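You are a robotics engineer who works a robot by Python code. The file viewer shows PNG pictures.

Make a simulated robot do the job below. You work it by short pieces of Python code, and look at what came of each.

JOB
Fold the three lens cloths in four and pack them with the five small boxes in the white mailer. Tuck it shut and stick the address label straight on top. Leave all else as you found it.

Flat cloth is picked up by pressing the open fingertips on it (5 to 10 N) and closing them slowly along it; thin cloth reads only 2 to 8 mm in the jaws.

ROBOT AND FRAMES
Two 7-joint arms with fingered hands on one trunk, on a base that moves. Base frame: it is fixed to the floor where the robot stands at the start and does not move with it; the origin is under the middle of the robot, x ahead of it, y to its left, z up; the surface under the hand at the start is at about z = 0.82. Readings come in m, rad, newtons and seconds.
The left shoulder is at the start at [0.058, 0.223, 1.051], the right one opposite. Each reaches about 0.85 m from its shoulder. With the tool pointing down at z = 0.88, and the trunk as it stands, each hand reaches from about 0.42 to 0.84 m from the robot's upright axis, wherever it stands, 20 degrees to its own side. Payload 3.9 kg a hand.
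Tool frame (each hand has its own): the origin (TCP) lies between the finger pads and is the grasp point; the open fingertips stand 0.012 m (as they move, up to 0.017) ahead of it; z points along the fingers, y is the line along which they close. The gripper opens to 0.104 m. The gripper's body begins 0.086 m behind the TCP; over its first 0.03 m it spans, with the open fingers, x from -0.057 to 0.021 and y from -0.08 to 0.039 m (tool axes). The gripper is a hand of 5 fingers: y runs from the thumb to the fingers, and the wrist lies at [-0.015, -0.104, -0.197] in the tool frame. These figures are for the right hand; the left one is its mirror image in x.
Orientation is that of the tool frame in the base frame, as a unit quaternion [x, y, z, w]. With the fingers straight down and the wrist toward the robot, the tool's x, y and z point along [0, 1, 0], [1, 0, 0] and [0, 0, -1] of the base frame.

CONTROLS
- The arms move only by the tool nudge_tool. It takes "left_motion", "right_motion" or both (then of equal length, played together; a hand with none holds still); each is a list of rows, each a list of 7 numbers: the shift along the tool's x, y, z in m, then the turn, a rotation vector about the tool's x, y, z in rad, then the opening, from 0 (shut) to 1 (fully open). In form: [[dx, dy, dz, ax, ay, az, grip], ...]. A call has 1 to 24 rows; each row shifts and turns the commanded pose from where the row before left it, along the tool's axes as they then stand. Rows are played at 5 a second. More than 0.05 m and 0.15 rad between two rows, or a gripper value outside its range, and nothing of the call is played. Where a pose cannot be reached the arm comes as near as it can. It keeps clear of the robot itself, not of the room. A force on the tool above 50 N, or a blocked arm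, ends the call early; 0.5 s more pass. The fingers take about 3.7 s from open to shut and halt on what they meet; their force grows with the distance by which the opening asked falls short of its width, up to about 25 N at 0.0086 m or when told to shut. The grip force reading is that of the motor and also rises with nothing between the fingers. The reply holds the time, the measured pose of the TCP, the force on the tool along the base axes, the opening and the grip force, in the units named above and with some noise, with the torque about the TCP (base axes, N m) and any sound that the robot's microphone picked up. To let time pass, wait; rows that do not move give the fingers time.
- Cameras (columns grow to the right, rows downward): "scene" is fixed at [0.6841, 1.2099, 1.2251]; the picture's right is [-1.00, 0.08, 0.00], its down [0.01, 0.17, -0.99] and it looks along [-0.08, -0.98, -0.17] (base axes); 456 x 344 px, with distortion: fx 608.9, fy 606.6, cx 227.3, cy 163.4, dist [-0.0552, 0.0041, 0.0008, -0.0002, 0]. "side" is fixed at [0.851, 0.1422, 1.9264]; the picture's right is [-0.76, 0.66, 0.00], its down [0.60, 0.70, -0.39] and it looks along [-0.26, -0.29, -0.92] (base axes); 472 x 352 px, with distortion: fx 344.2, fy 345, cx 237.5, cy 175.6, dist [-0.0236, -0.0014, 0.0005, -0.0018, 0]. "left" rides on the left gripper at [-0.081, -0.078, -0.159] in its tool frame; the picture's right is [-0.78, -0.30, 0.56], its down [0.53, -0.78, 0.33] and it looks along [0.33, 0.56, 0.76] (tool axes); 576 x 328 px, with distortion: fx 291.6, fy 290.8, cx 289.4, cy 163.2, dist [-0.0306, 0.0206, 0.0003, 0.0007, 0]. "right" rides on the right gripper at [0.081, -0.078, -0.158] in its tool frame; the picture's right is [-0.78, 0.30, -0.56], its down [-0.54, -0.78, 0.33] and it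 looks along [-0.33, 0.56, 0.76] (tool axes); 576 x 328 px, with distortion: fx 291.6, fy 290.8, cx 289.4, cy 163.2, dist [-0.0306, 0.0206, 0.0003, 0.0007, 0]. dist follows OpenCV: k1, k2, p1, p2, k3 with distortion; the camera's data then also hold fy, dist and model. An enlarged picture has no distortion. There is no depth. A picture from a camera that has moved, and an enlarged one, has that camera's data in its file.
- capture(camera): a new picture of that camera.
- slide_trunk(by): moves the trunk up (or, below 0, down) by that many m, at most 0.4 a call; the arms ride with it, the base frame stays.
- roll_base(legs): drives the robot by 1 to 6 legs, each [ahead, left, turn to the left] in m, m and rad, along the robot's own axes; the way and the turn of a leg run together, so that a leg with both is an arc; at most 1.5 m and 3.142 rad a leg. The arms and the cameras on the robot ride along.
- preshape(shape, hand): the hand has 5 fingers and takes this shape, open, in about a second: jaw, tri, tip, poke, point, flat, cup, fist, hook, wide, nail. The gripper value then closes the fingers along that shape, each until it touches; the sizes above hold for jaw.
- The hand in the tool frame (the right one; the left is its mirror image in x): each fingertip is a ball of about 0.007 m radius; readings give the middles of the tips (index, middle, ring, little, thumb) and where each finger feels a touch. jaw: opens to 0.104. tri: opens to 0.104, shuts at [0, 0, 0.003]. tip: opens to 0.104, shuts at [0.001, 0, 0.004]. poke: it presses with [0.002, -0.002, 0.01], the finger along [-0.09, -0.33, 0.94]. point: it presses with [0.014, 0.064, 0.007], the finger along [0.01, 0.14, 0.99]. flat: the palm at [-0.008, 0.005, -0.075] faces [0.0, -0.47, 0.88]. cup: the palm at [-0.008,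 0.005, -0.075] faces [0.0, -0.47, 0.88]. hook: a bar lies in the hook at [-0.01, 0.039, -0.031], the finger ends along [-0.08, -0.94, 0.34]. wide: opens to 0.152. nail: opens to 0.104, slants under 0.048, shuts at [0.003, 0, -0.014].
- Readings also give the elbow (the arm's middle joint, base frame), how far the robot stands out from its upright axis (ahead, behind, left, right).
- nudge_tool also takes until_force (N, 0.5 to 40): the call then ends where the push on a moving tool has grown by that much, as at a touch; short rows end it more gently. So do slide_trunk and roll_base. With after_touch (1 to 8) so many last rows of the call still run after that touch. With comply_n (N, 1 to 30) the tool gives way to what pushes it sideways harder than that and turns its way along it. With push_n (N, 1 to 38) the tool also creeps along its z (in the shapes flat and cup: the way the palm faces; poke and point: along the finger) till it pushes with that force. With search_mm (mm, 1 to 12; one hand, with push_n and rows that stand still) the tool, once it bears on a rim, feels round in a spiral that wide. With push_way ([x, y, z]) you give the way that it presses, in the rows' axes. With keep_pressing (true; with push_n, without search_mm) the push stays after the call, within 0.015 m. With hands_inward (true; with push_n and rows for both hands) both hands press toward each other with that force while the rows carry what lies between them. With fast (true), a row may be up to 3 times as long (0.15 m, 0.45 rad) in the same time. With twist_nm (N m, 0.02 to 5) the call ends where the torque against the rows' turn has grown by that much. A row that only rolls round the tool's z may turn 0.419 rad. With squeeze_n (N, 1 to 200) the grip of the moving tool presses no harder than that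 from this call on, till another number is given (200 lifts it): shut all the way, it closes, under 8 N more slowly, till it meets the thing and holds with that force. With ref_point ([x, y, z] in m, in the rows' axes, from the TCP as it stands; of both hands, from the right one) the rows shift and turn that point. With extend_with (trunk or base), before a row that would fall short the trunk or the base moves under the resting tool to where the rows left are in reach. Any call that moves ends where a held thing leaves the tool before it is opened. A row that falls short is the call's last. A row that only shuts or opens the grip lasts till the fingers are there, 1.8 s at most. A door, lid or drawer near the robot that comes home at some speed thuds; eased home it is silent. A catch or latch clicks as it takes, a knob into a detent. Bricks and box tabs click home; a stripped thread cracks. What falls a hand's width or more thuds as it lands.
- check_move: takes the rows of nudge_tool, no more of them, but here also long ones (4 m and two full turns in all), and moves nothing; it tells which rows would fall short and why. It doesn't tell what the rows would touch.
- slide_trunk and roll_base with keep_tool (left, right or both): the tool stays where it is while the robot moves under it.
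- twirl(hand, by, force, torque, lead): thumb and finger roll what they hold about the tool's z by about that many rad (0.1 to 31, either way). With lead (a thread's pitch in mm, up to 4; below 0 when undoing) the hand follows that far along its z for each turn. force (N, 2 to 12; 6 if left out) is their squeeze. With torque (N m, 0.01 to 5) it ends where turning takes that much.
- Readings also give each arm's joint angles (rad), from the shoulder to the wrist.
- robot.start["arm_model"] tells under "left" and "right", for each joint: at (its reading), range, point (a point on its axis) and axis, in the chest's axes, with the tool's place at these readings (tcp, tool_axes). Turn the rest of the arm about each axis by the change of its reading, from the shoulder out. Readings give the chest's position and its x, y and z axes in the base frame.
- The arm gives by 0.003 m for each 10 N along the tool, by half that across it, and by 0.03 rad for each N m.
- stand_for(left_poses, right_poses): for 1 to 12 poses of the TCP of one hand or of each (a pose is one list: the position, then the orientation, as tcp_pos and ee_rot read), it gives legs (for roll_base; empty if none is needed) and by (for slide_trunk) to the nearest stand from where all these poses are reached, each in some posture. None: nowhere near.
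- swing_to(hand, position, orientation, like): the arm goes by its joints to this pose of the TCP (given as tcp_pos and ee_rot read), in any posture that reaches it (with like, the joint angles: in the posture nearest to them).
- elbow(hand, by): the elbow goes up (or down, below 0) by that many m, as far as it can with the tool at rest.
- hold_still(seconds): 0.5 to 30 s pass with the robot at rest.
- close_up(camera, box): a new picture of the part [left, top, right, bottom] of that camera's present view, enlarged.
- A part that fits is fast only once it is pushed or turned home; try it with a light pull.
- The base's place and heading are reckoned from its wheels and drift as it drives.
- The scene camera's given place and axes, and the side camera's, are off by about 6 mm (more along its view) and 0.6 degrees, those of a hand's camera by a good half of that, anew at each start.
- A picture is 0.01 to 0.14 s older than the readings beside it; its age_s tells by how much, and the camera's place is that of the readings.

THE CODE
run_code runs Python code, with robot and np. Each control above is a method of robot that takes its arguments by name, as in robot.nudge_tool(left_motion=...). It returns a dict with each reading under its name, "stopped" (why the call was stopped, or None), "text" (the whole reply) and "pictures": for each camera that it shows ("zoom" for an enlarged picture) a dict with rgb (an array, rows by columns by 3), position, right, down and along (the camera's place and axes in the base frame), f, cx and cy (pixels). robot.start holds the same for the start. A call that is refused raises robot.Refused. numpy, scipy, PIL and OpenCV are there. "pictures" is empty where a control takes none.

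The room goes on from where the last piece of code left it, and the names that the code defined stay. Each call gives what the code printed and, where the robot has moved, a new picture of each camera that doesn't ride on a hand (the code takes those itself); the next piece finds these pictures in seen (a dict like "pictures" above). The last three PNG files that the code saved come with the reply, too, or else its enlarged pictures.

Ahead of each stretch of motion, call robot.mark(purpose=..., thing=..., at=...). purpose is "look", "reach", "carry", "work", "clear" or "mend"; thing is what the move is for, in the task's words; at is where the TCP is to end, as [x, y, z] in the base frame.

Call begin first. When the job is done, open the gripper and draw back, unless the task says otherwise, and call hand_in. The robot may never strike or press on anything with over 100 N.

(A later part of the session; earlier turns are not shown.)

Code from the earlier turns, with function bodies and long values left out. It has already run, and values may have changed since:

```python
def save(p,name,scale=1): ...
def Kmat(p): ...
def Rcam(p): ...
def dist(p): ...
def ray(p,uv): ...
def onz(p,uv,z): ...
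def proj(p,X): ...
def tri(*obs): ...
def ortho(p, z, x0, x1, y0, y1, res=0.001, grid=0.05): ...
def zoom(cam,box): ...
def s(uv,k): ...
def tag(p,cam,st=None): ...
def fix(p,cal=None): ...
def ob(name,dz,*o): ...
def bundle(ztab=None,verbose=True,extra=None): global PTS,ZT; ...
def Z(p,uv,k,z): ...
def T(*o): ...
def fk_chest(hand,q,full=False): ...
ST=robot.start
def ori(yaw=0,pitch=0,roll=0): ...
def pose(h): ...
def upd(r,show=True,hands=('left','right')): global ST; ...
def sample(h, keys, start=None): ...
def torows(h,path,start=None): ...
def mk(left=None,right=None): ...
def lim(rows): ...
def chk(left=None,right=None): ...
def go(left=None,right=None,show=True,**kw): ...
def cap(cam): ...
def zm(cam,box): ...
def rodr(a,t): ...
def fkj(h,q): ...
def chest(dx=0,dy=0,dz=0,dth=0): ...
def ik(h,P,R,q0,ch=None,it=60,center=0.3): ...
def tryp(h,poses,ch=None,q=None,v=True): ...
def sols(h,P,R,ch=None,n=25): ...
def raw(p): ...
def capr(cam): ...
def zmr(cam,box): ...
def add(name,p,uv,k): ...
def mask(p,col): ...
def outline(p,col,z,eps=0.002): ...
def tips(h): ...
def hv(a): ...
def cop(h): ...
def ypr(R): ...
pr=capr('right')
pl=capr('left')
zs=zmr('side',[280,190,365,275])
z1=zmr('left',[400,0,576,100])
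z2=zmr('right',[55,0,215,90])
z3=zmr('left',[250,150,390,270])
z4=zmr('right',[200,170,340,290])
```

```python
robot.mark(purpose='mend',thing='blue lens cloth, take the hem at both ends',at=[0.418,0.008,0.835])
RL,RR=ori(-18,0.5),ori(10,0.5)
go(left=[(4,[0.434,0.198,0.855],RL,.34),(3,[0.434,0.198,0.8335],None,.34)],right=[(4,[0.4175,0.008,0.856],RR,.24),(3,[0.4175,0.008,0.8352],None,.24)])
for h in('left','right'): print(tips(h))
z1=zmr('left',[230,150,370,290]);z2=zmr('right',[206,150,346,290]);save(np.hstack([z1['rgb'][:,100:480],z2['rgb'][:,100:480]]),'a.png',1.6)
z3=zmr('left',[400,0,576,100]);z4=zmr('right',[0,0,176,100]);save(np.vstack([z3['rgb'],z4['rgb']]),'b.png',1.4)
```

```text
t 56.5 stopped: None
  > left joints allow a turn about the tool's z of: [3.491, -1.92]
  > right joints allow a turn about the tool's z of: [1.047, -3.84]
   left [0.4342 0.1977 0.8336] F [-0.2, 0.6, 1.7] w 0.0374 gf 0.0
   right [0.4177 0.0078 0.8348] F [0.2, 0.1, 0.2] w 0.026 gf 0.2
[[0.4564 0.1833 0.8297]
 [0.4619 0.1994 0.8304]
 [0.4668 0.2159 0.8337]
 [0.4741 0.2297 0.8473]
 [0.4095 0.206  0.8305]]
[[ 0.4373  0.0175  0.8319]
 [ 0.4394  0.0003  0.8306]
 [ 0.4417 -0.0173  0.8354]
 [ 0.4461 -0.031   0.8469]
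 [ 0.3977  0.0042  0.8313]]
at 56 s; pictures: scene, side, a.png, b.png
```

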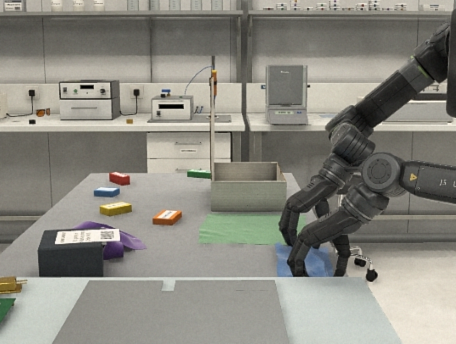

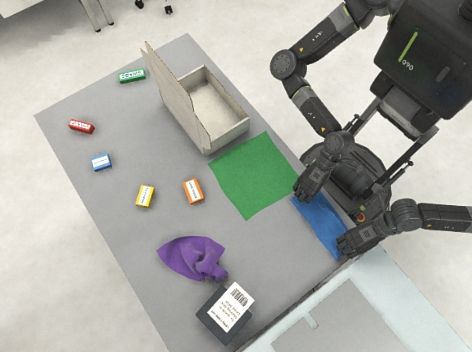

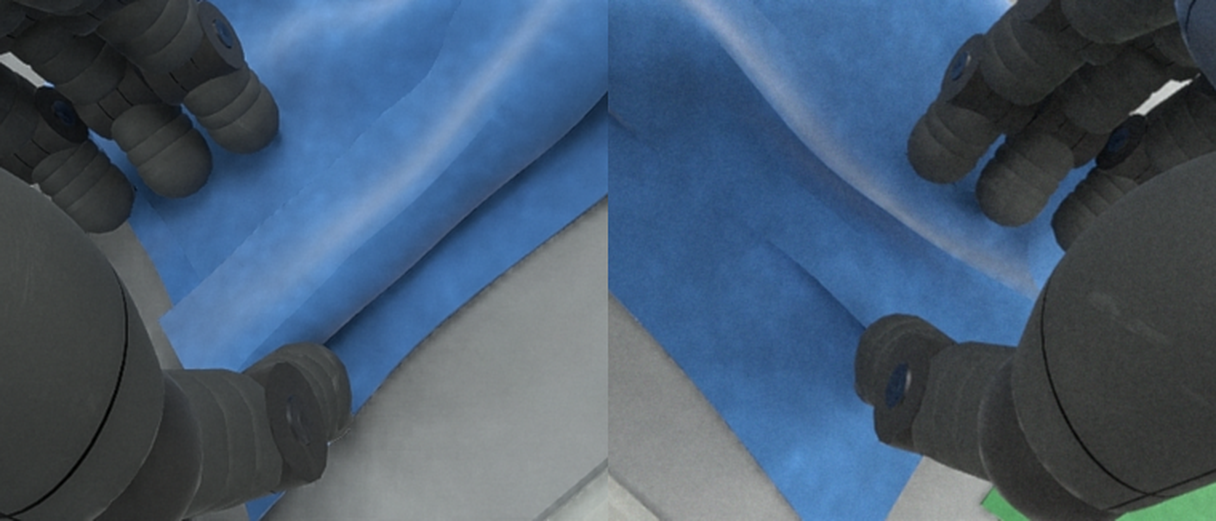

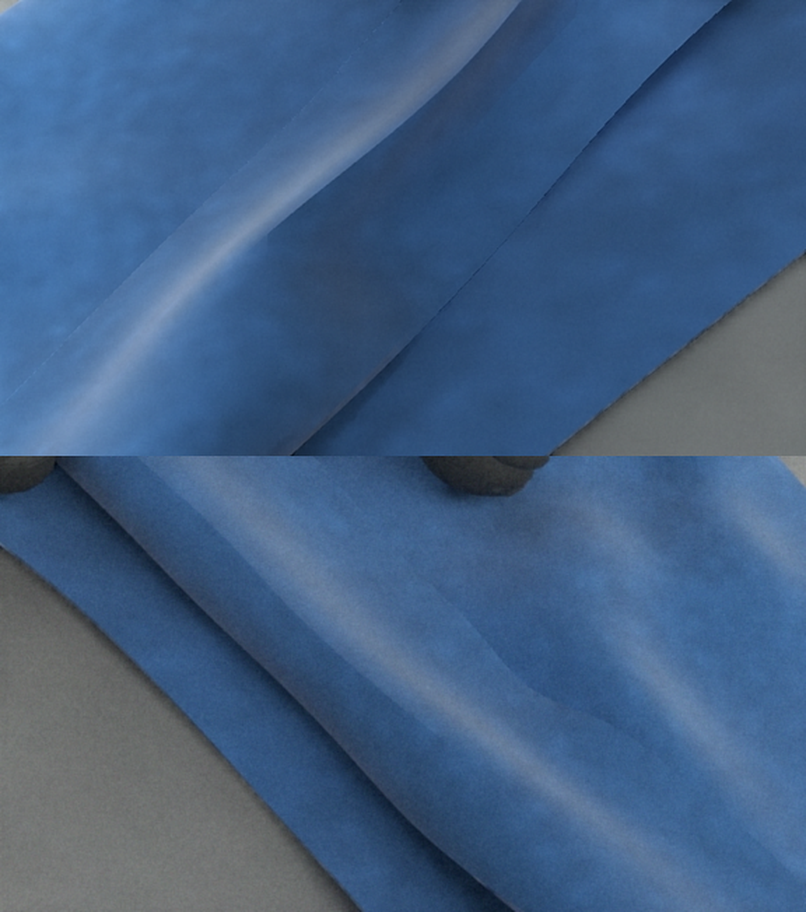

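```python
go(left=[(1,[0.4335,0.198,0.834],ori(-18,3),.34),(7,[0.4315,0.199,0.8338],None,0),(3,None,None,0)],right=[(1,[0.4175,0.008,0.8345],ori(10,1),.24),(7,[0.4175,0.008,0.8345],None,0),(3,None,None,0)],squeeze_n=14)
for h in('left','right'): print(ST[h+'_fingertips'])
z1=zmr('left',[230,150,370,290]);z2=zmr('right',[206,150,346,290]);save(np.hstack([z1['rgb'][:,100:480],z2['rgb'][:,100:480]]),'a.png',1.6)
pr=capr('right');pl=capr('left');save(np.vstack([pr['rgb'],pl['rgb']]),'b.png',1.7)
```

```text
t 60.3 stopped: None
  > left joints allow a turn about the tool's z of: [3.665, -1.92]
  > right joints allow a turn about the tool's z of: [1.047, -3.84]
   left [0.4316 0.1988 0.8341] F [0.3, 0.0, 2.2] w 0.0041 gf 13.6
   right [0.4173 0.0077 0.835 ] F [0.1, 0.2, 0.3] w 0.0035 gf 14.0
[[-0.0064, 0.0095, 0.0032], [0.0113, 0.0071, 0.003], [0.0279, 0.0036, 0.0005], [0.0425, 0.0053, -0.0134], [-0.0011, -0.0038, 0.0008]]
[[0.0071, 0.0092, 0.0038], [-0.0119, 0.0074, 0.0029], [-0.0277, 0.0043, 0.0015], [-0.0416, 0.0053, -0.0123], [-0.0005, -0.0022, 0.001]]
at 60 s; pictures: scene, side, a.png, b.png
```

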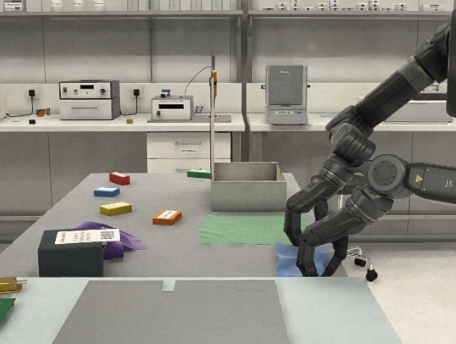

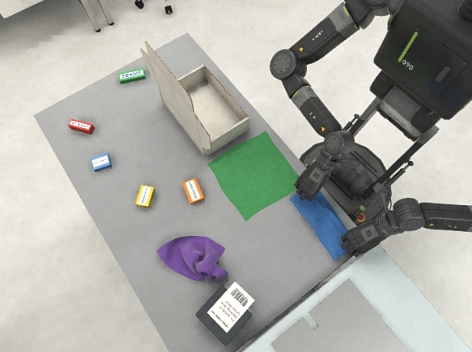

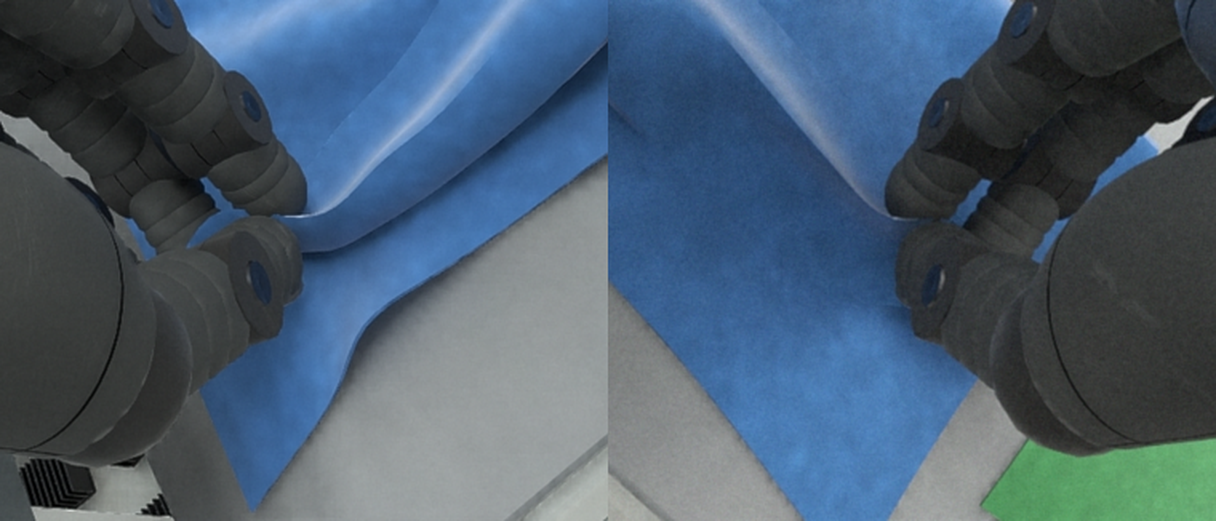

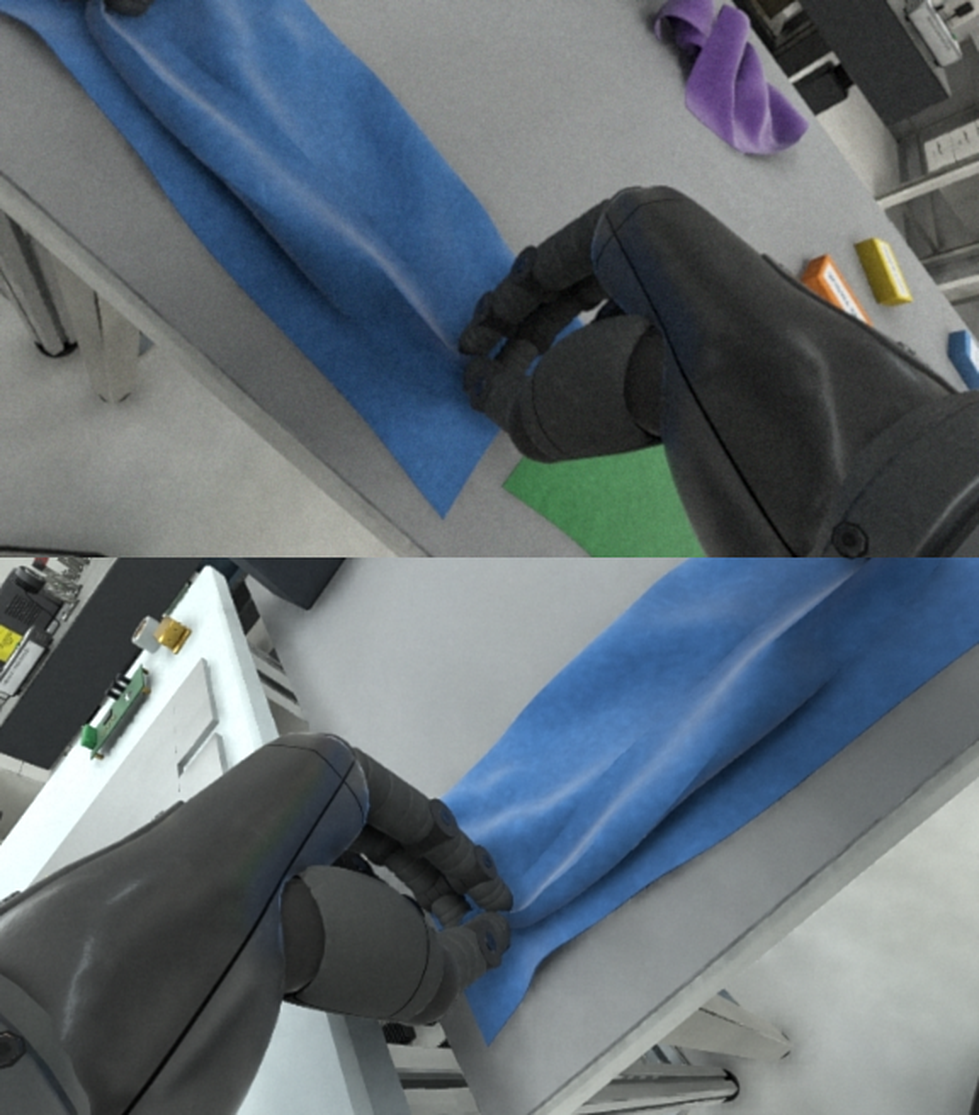

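```python
robot.mark(purpose='mend',thing='blue lens cloth, lift it to hang open',at=[0.55,-0.005,1.07])
xb,yb=hv(-4),hv(86)
def pair(c,sep,z,xa=-4):
    c=np.array([c[0],c[1],z]); return c+hv(xa+90)*sep/2,c-hv(xa+90)*sep/2
a1=pair((0.44,0.102),0.193,0.88);a2=pair((0.50,0.097),0.198,0.98);a3=pair((0.56,0.092),0.2,1.07)
go(left=[(3,a1[0],ori(-18,5),0),(4,a2[0],ori(-18,12),0),(4,a3[0],ori(-18,20),0)],right=[(3,a1[1],ori(10,5),0),(4,a2[1],ori(10,12),0),(4,a3[1],ori(10,20),0)])
pr=capr('right');pl=capr('left');save(np.vstack([pr['rgb'],pl['rgb']]),'a.png',1.7)
zs=zmr('side',[230,170,370,310]);save(zs,'b.png',2)
z3=zmr('scene',[130,90,370,290]);save(z3,'c.png',2.2)
```

```text
t 63.2 stopped: None
  > left joints allow a turn about the tool's z of: [3.316, -1.396]
  > right joints allow a turn about the tool's z of: [2.094, -3.665]
   left [0.5667 0.1932 1.0701] F [-0.2, -0.1, -0.2] w 0.0029 gf 14.8
   right [ 0.5522 -0.0083  1.0707] F [-0.3, 0.2, 0.1] w 0.0041 gf 13.8
at 64 s; pictures: scene, side, a.png, b.png, c.png
```

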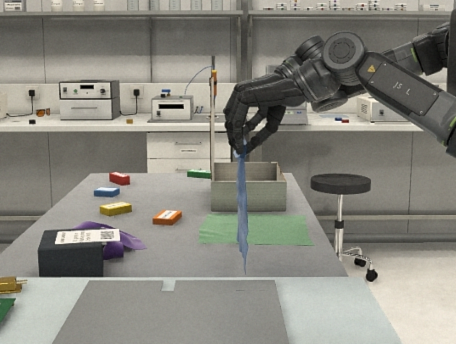

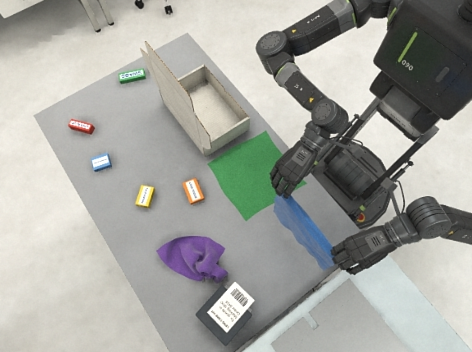

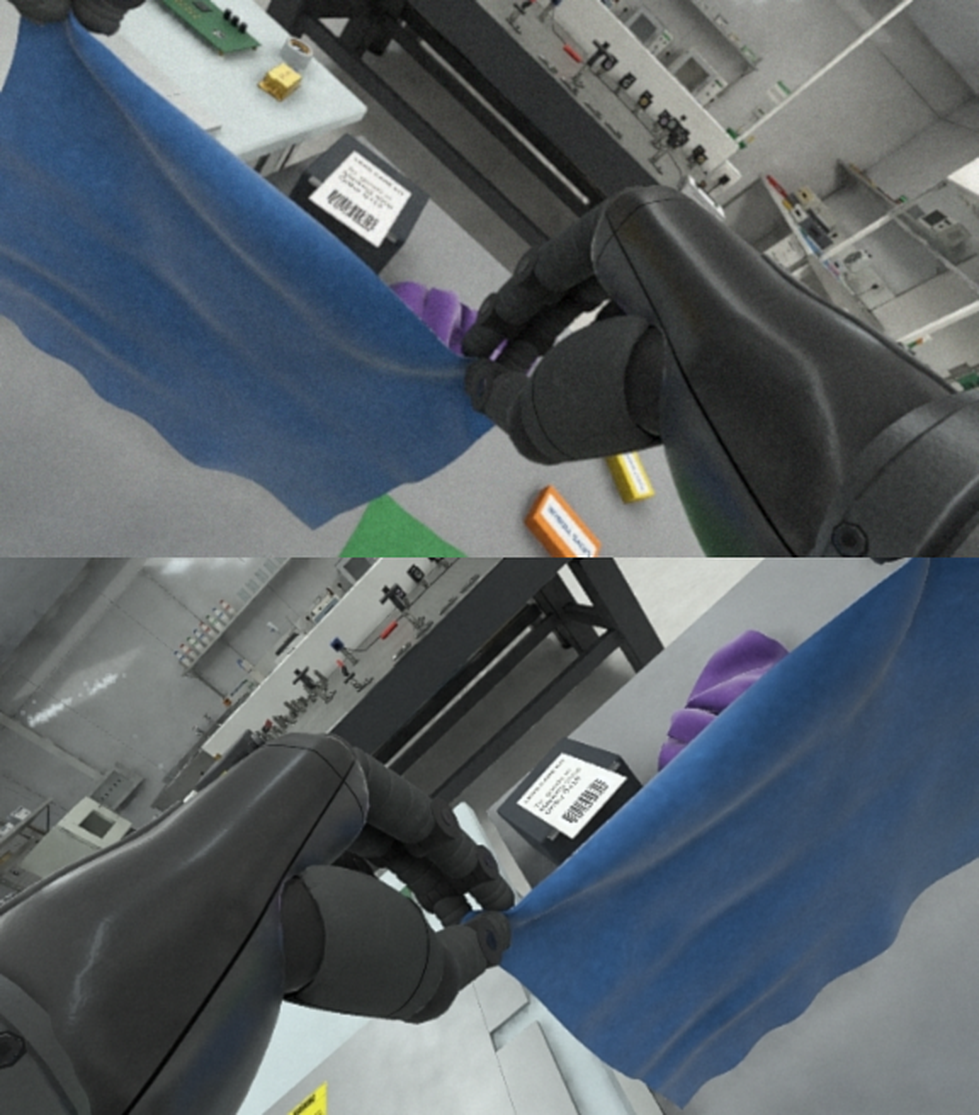

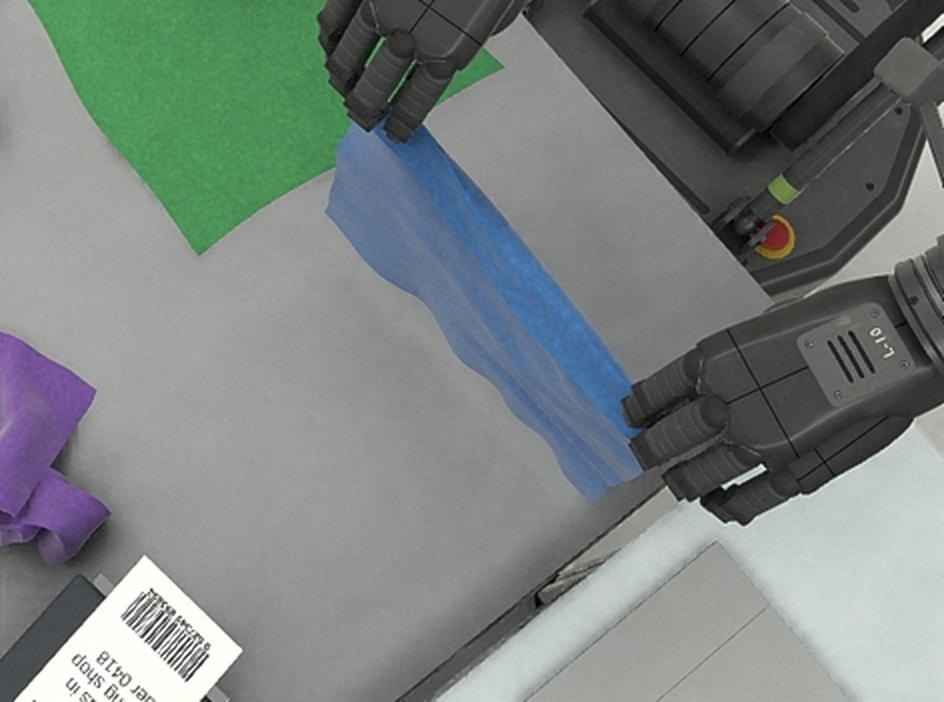

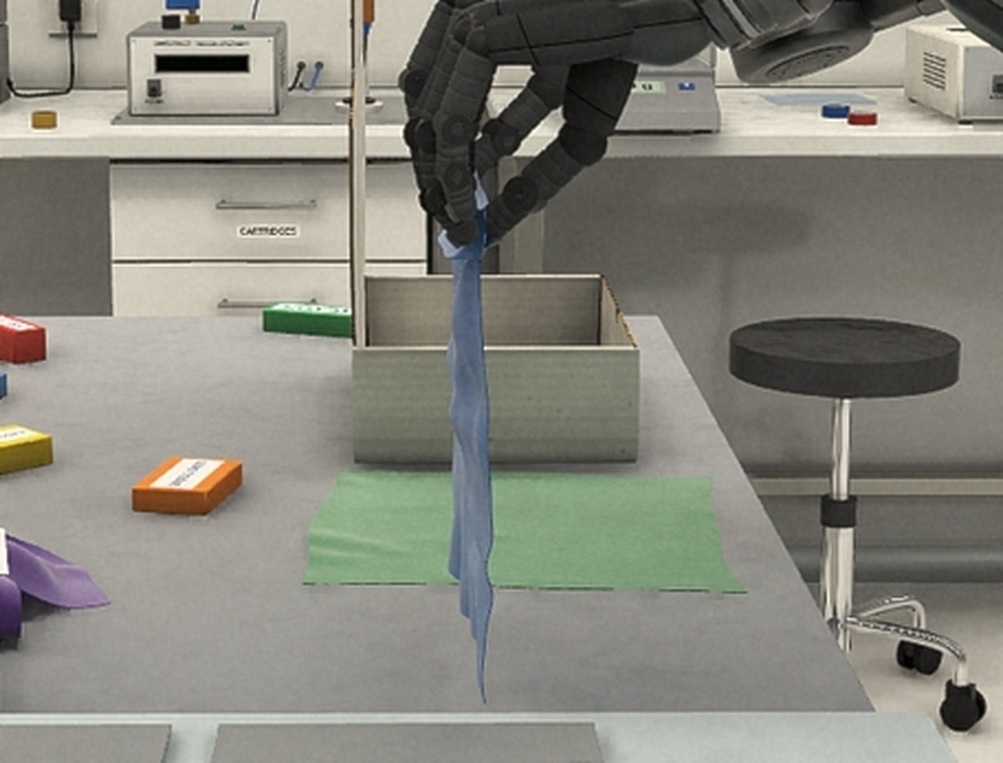

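```python
print('R',T((pr,(313,528),1.7),(zs,(326,212),2),(z3,(451,577),2.2)))
print('L',T((pl,(682,551),1.7),(zs,(594,501),2),(z3,(485,703),2.2)))
z4=zmr('scene',[215,130,275,175]);save(z4,'a.png',2)
z5=zmr('side',[270,180,345,270]);save(z5,'b.png',2)
```

```text
R (array([ 0.566 , -0.0287,  0.8383]), [0.0096, 0.0037, 0.0077])
L (array([0.5685, 0.2151, 0.8513]), [0.0023, 0.003, 0.0018])
at 64 s; pictures: a.png, b.png
```

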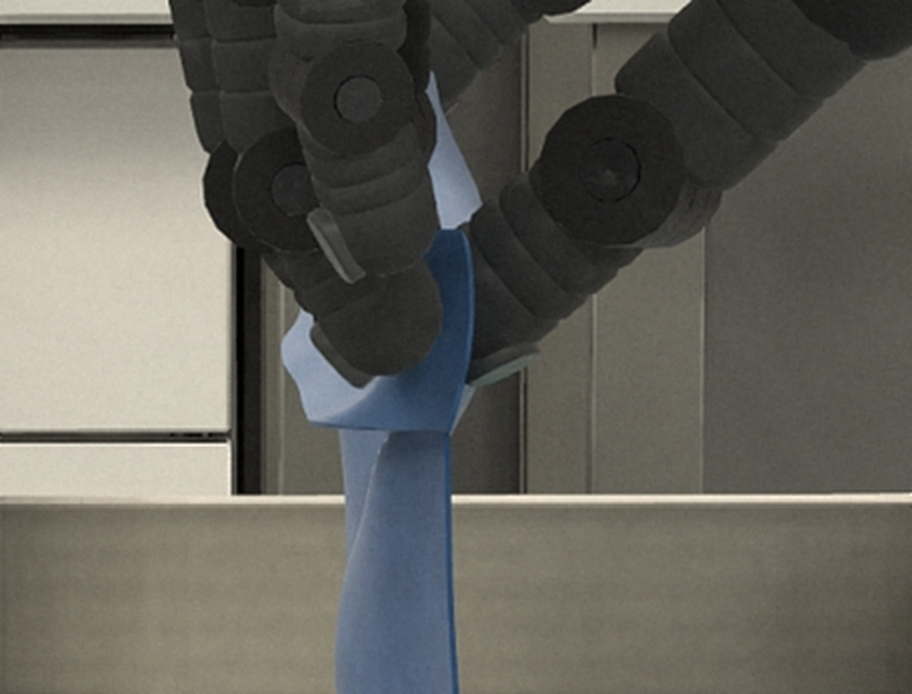

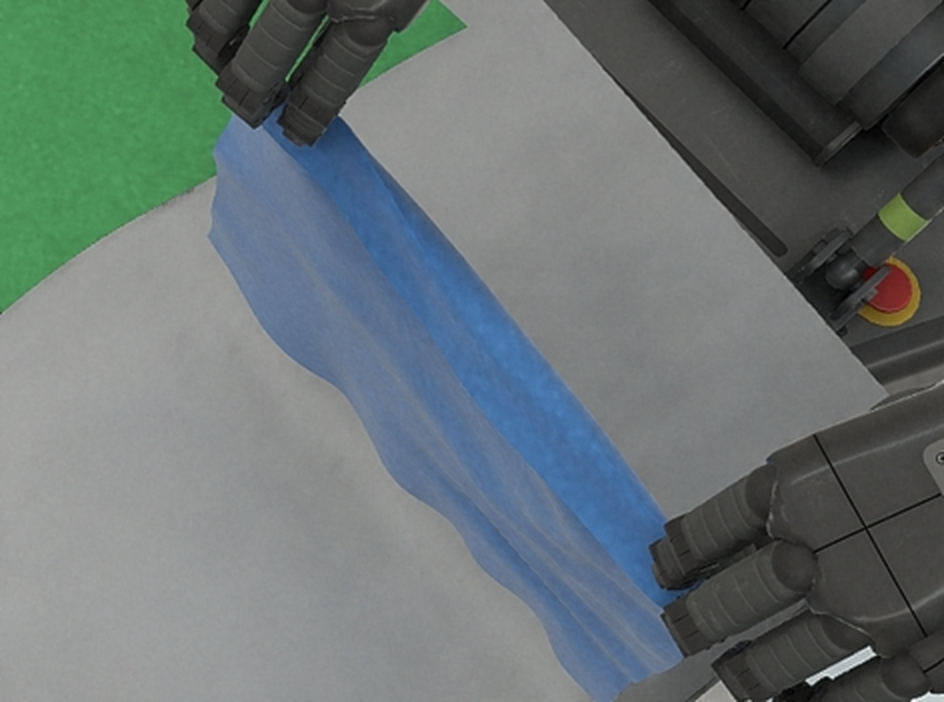

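```python
robot.mark(purpose='work',thing='blue lens cloth, first fold',at=[0.53,-0.005,0.84])
def both(keys,sep,yl=-18,yr=10,xa=-4,g=0,**kw):
    L=[];R=[]
    for n,c,z,pt in keys:
        a,b=pair(c,sep,z,xa);L.append((n,a,ori(yl,pt),g));R.append((n,b,ori(yr,pt),g))
    return go(left=L,right=R,**kw)
both([(3,(0.548,0.095),1.035,16),(6,(0.478,0.100),0.972,10),(5,(0.418,0.104),0.912,8)],0.203)
pr=capr('right');pl=capr('left');save(np.vstack([pr['rgb'],pl['rgb']]),'a.png',1.7)
zs=zmr('side',[255,175,365,285]);save(ortho(fix(zs),0.8215,0.36,0.62,-0.08,0.27,res=0.0004,grid=0.02),'b.png')
z3=zmr('scene',[200,180,350,290]);save(z3,'c.png',2)
```

```text
t 67.9 stopped: None
  > left joints allow a turn about the tool's z of: [3.84, -1.571]
  > right joints allow a turn about the tool's z of: [0.698, -4.189]
   left [0.4244 0.2051 0.9119] F [-0.1, -0.2, 0.0] w 0.0029 gf 13.6
   right [0.4107 0.0034 0.9114] F [-0.1, 0.0, 0.2] w 0.0041 gf 13.9
at 68 s; pictures: scene, side, a.png, b.png, c.png
```

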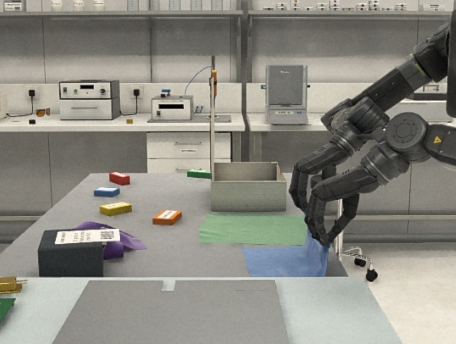

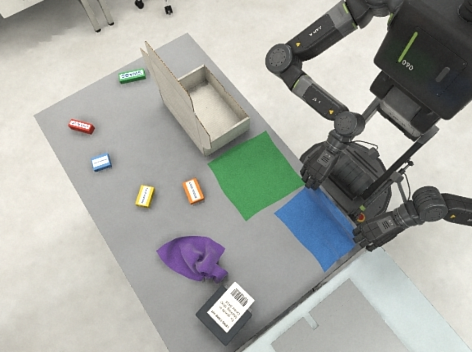

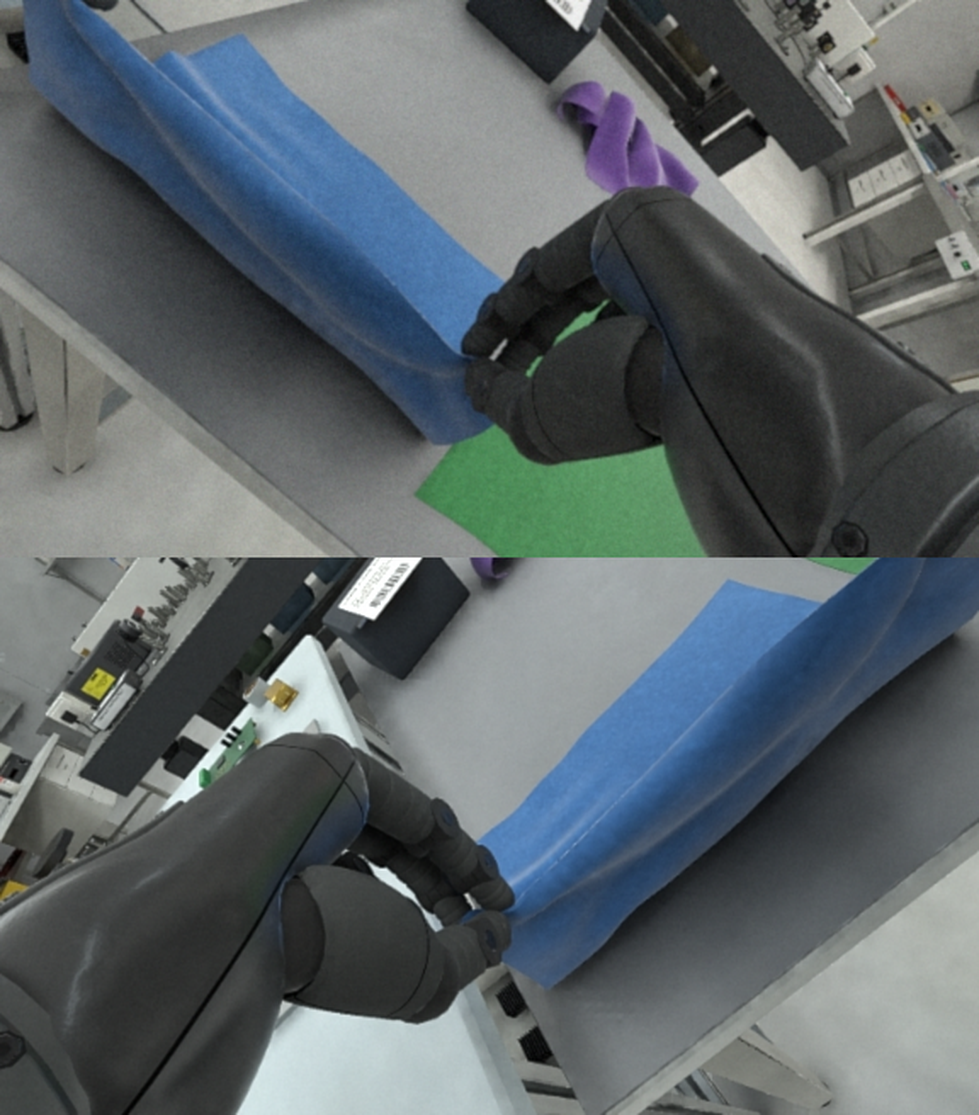

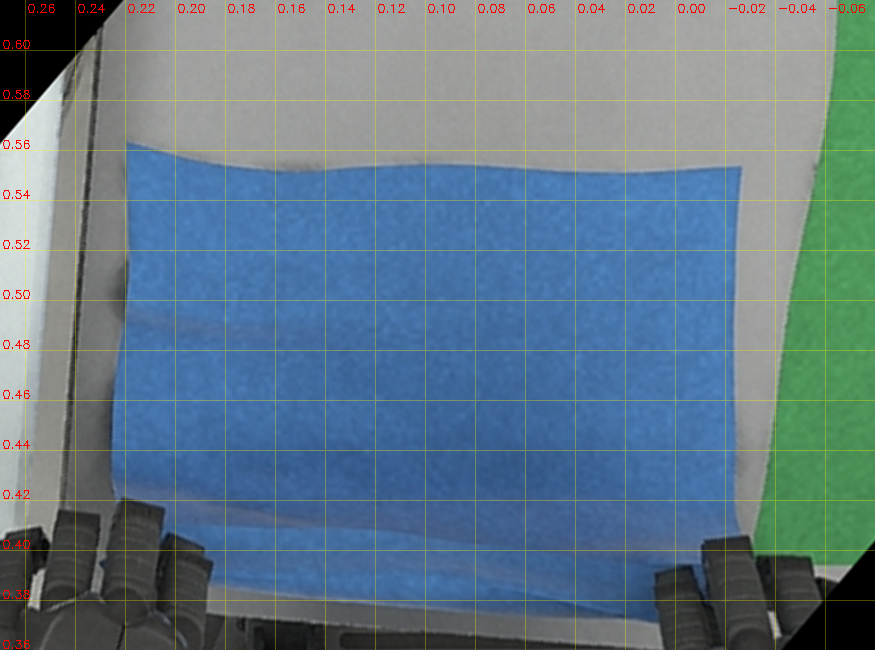

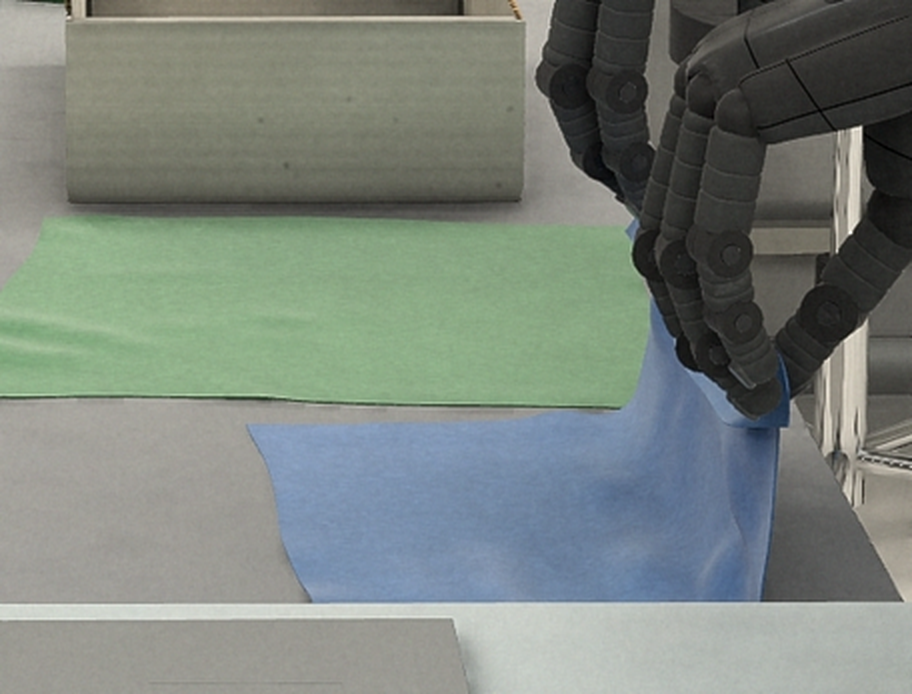

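```python
both([(3,(0.455,0.101),0.906,12),(4,(0.505,0.098),0.875,20),(3,(0.529,0.096),0.846,25)],0.202,xa=-2)
pr=capr('right');pl=capr('left');save(np.vstack([pr['rgb'],pl['rgb']]),'a.png',1.7)
zs=zmr('side',[255,175,365,285]);save(ortho(fix(zs),0.825,0.36,0.62,-0.08,0.27,res=0.0004,grid=0.02),'b.png')
z3=zmr('scene',[220,210,330,290]);save(z3,'c.png',2)
```

```text
t 70.3 stopped: None
  > left joints allow a turn about the tool's z of: [0.524, -1.396]
  > right joints allow a turn about the tool's z of: [1.745, -6.109]
   left [0.533  0.1963 0.8453] F [-0.3, -0.2, -0.1] w 0.0029 gf 13.7
   right [ 0.5261 -0.0057  0.8461] F [-0.4, -0.1, 0.4] w 0.0041 gf 13.7
at 70 s; pictures: scene, side, a.png, b.png, c.png
```

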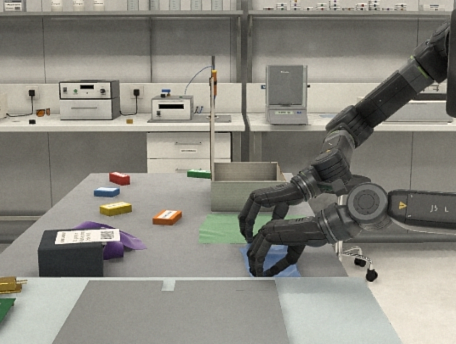

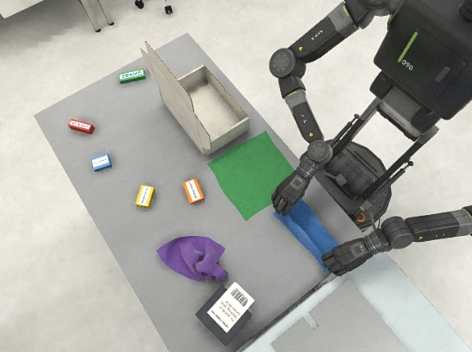

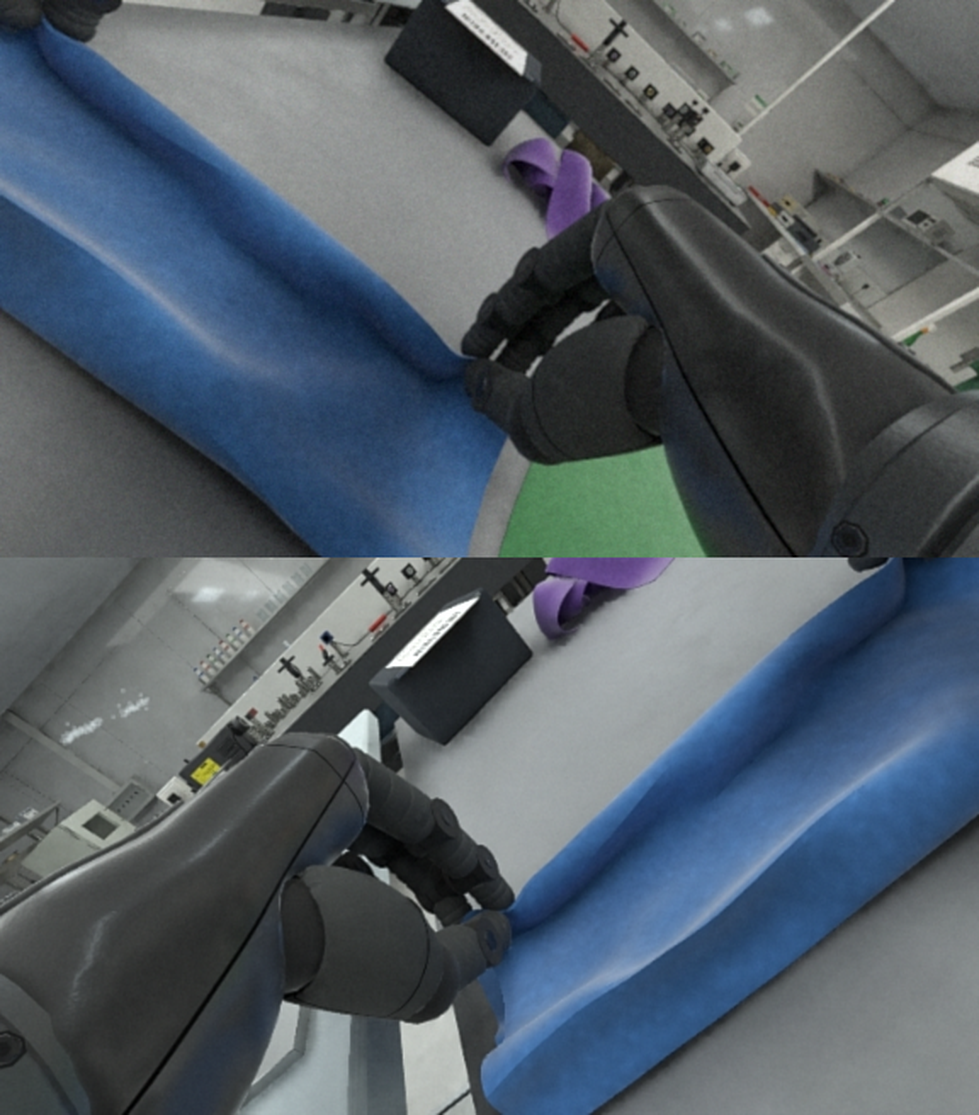

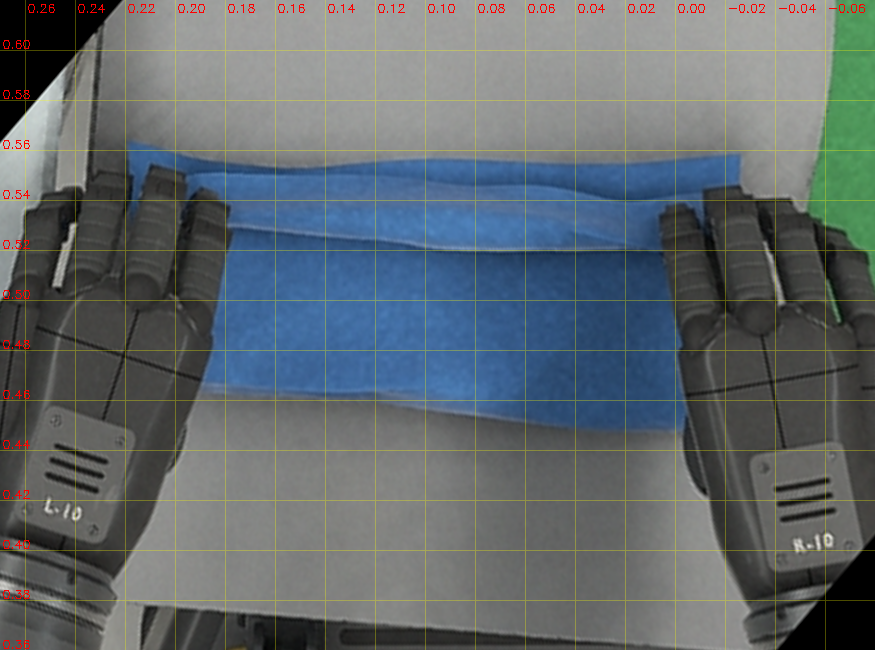

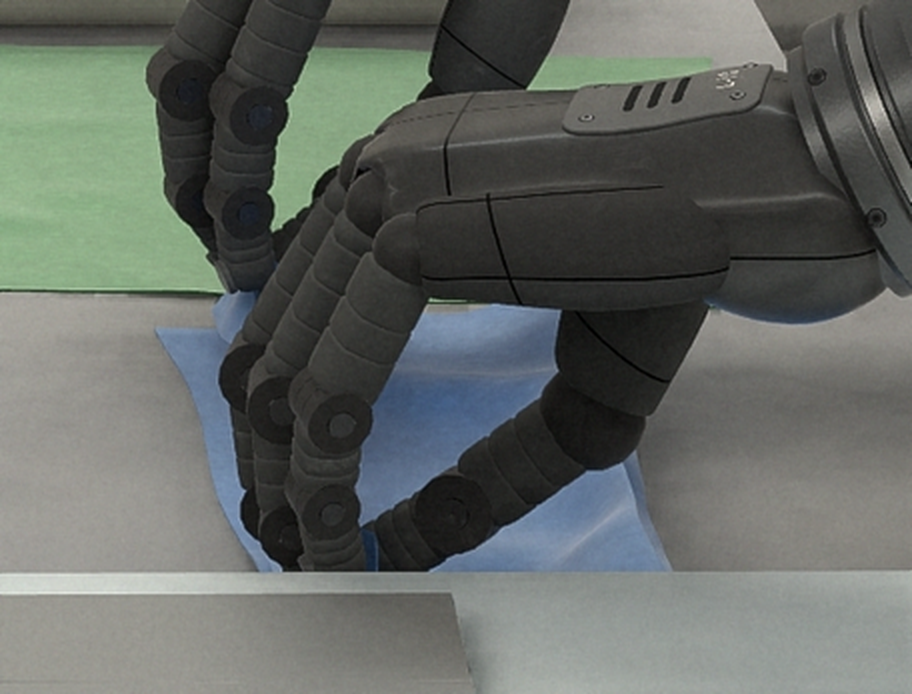

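```python
both([(3,(0.517,0.096),0.838,20)],0.202,xa=-2,show=False)
robot.mark(purpose='clear',thing='blue lens cloth',at=[0.46,-0.05,0.93])
go(left=[(4,[0.523,0.197,0.845],ori(-18,12),.3),(3,[0.515,0.205,0.885],None,.4),(6,[0.42,0.29,0.98],ori(-18,10),.4)],
   right=[(4,[0.516,-0.005,0.845],ori(10,12),.3),(3,[0.51,-0.008,0.885],None,.4),(6,[0.49,-0.03,0.93],ori(45,5),.4)])
pr=capr('right');pl=capr('left');save(np.vstack([pr['rgb'],pl['rgb']]),'a.png',1.7)
zs=zmr('side',[270,185,360,275]);save(ortho(fix(zs),0.825,0.40,0.60,-0.06,0.26,res=0.0003,grid=0.02),'b.png')
z3=zmr('scene',[220,210,330,290]);save(z3,'c.png',2)
```

```text
t 74.6 stopped: None
  > left joints allow a turn about the tool's z of: [3.665, -1.222]
  > right joints allow a turn about the tool's z of: [2.793, -2.967]
   left [0.4187 0.2887 0.9807] F [-0.1, 0.1, 0.1] w 0.0389 gf 0.0
   right [ 0.4899 -0.0299  0.9302] F [0.1, -0.4, -0.2] w 0.0414 gf 0.1
at 75 s; pictures: scene, side, a.png, b.png, c.png
```

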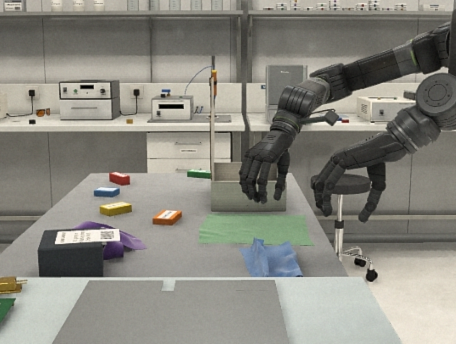

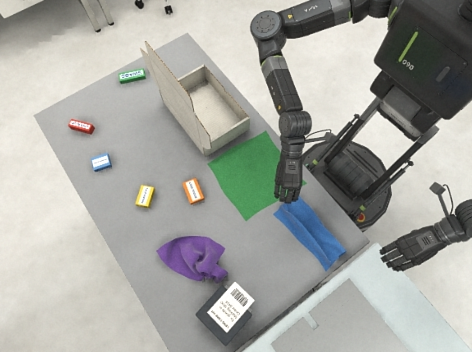

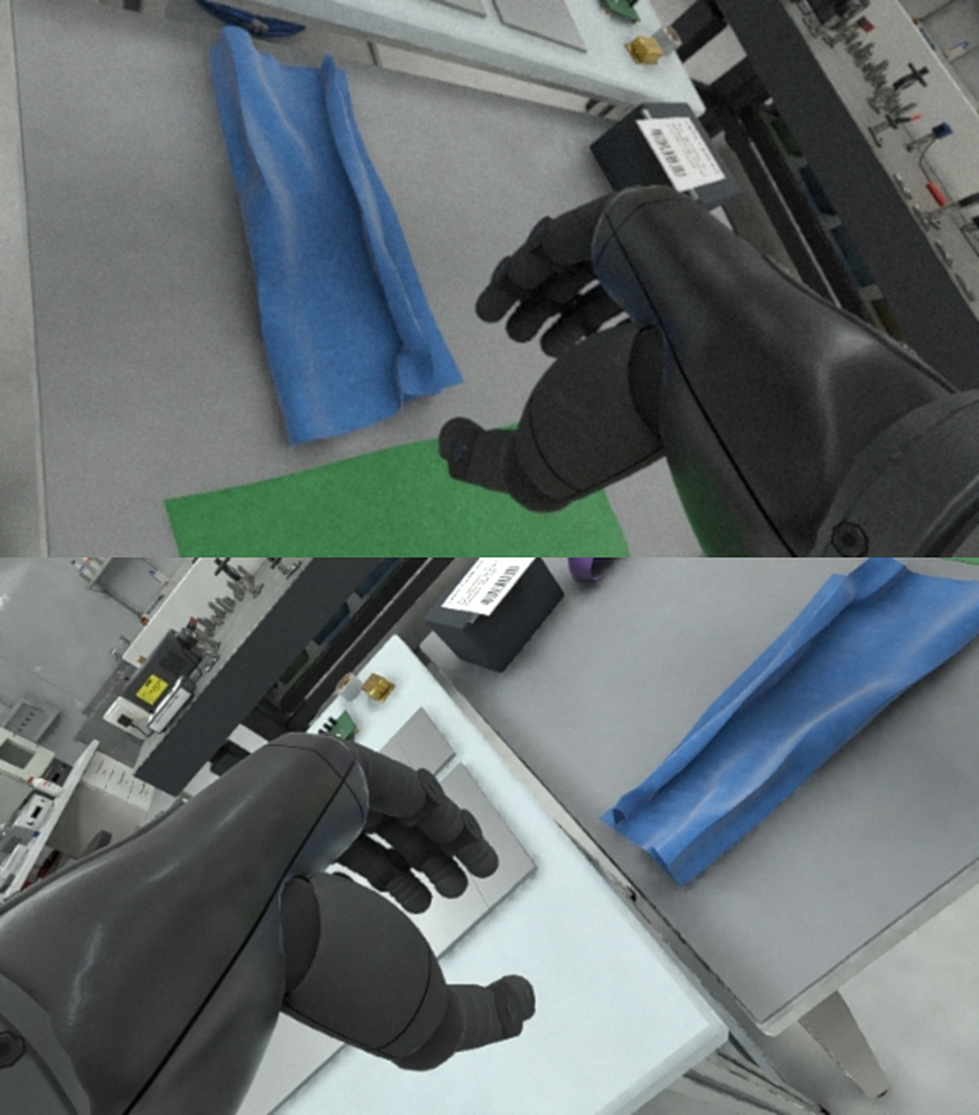

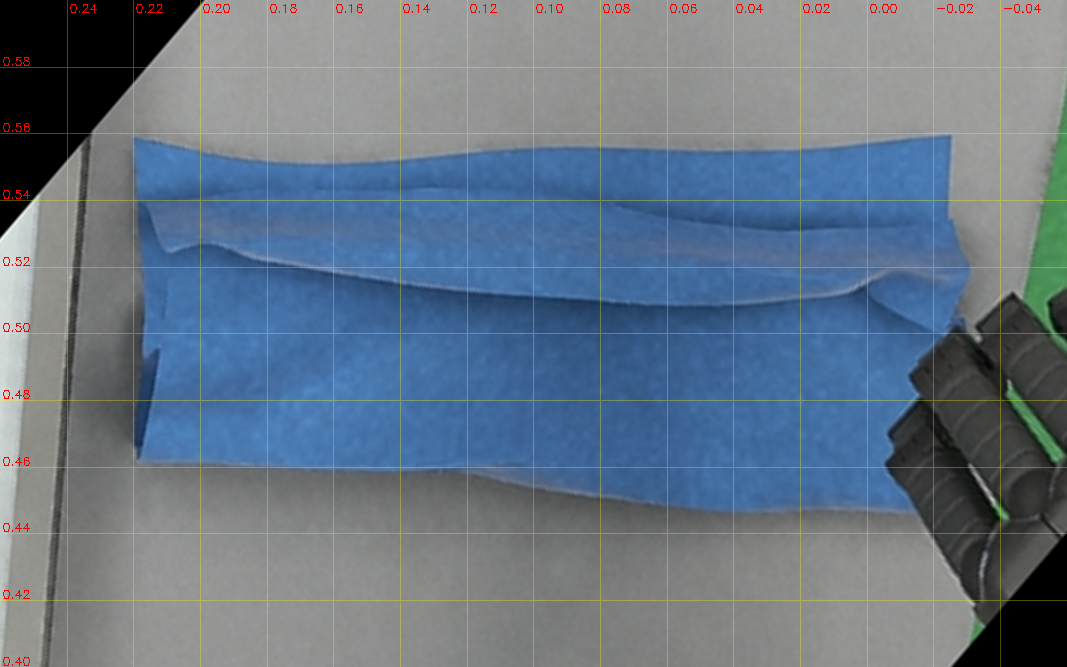

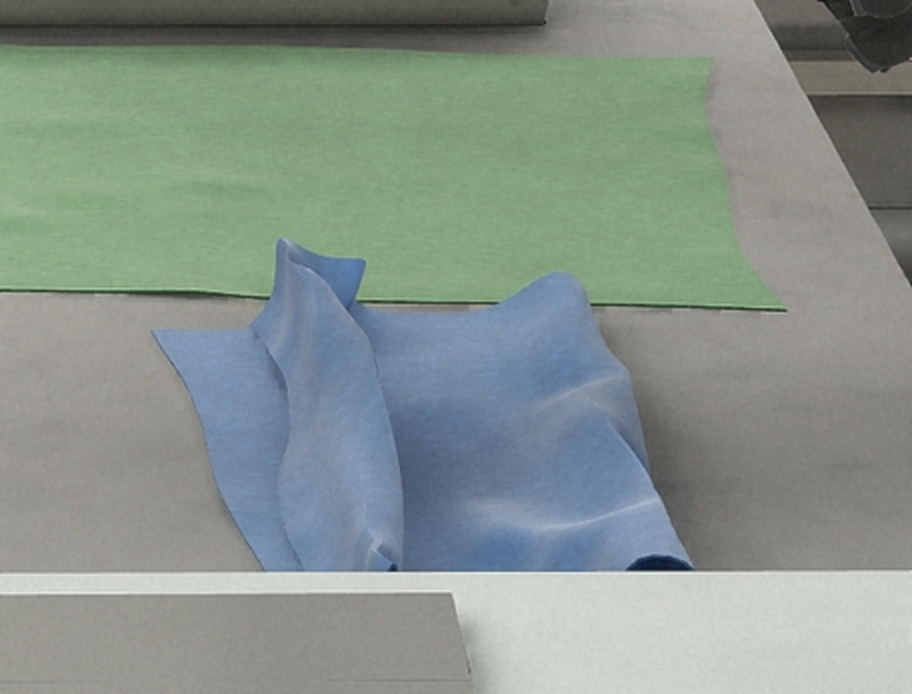

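```python
def ony(p,uv,k,y):
    o,d=ray(fix(p),s(uv,k)); return o+d*(y-o[1])/d[1]
print('R end',[ony(z3,uv,2,-0.024) for uv in [(560,272),(590,300),(490,310),(152,329),(282,239)]])
print('L end',[ony(z3,uv,2,0.217) for uv in [(660,556),(692,568),(628,568)]])
z1=zmr('right',[100,0,230,90]);save(z1,'a.png',1.6)
z2=zmr('left',[340,100,450,210]);save(z2,'b.png',1.6)
z4=zmr('right',[140,180,290,280]);save(z4,'c.png',1.6)
```

```text
R end [array([ 0.4524, -0.024 ,  0.8318]), array([ 0.4445, -0.024 ,  0.8241]), array([ 0.4704, -0.024 ,  0.8221]), array([ 0.5577, -0.024 ,  0.8194]), array([ 0.5244, -0.024 ,  0.8425])]
L end [array([0.4754, 0.217 , 0.8461]), array([0.4686, 0.217 , 0.8432]), array([0.4821, 0.217 , 0.8437])]
at 75 s; pictures: a.png, b.png, c.png
```

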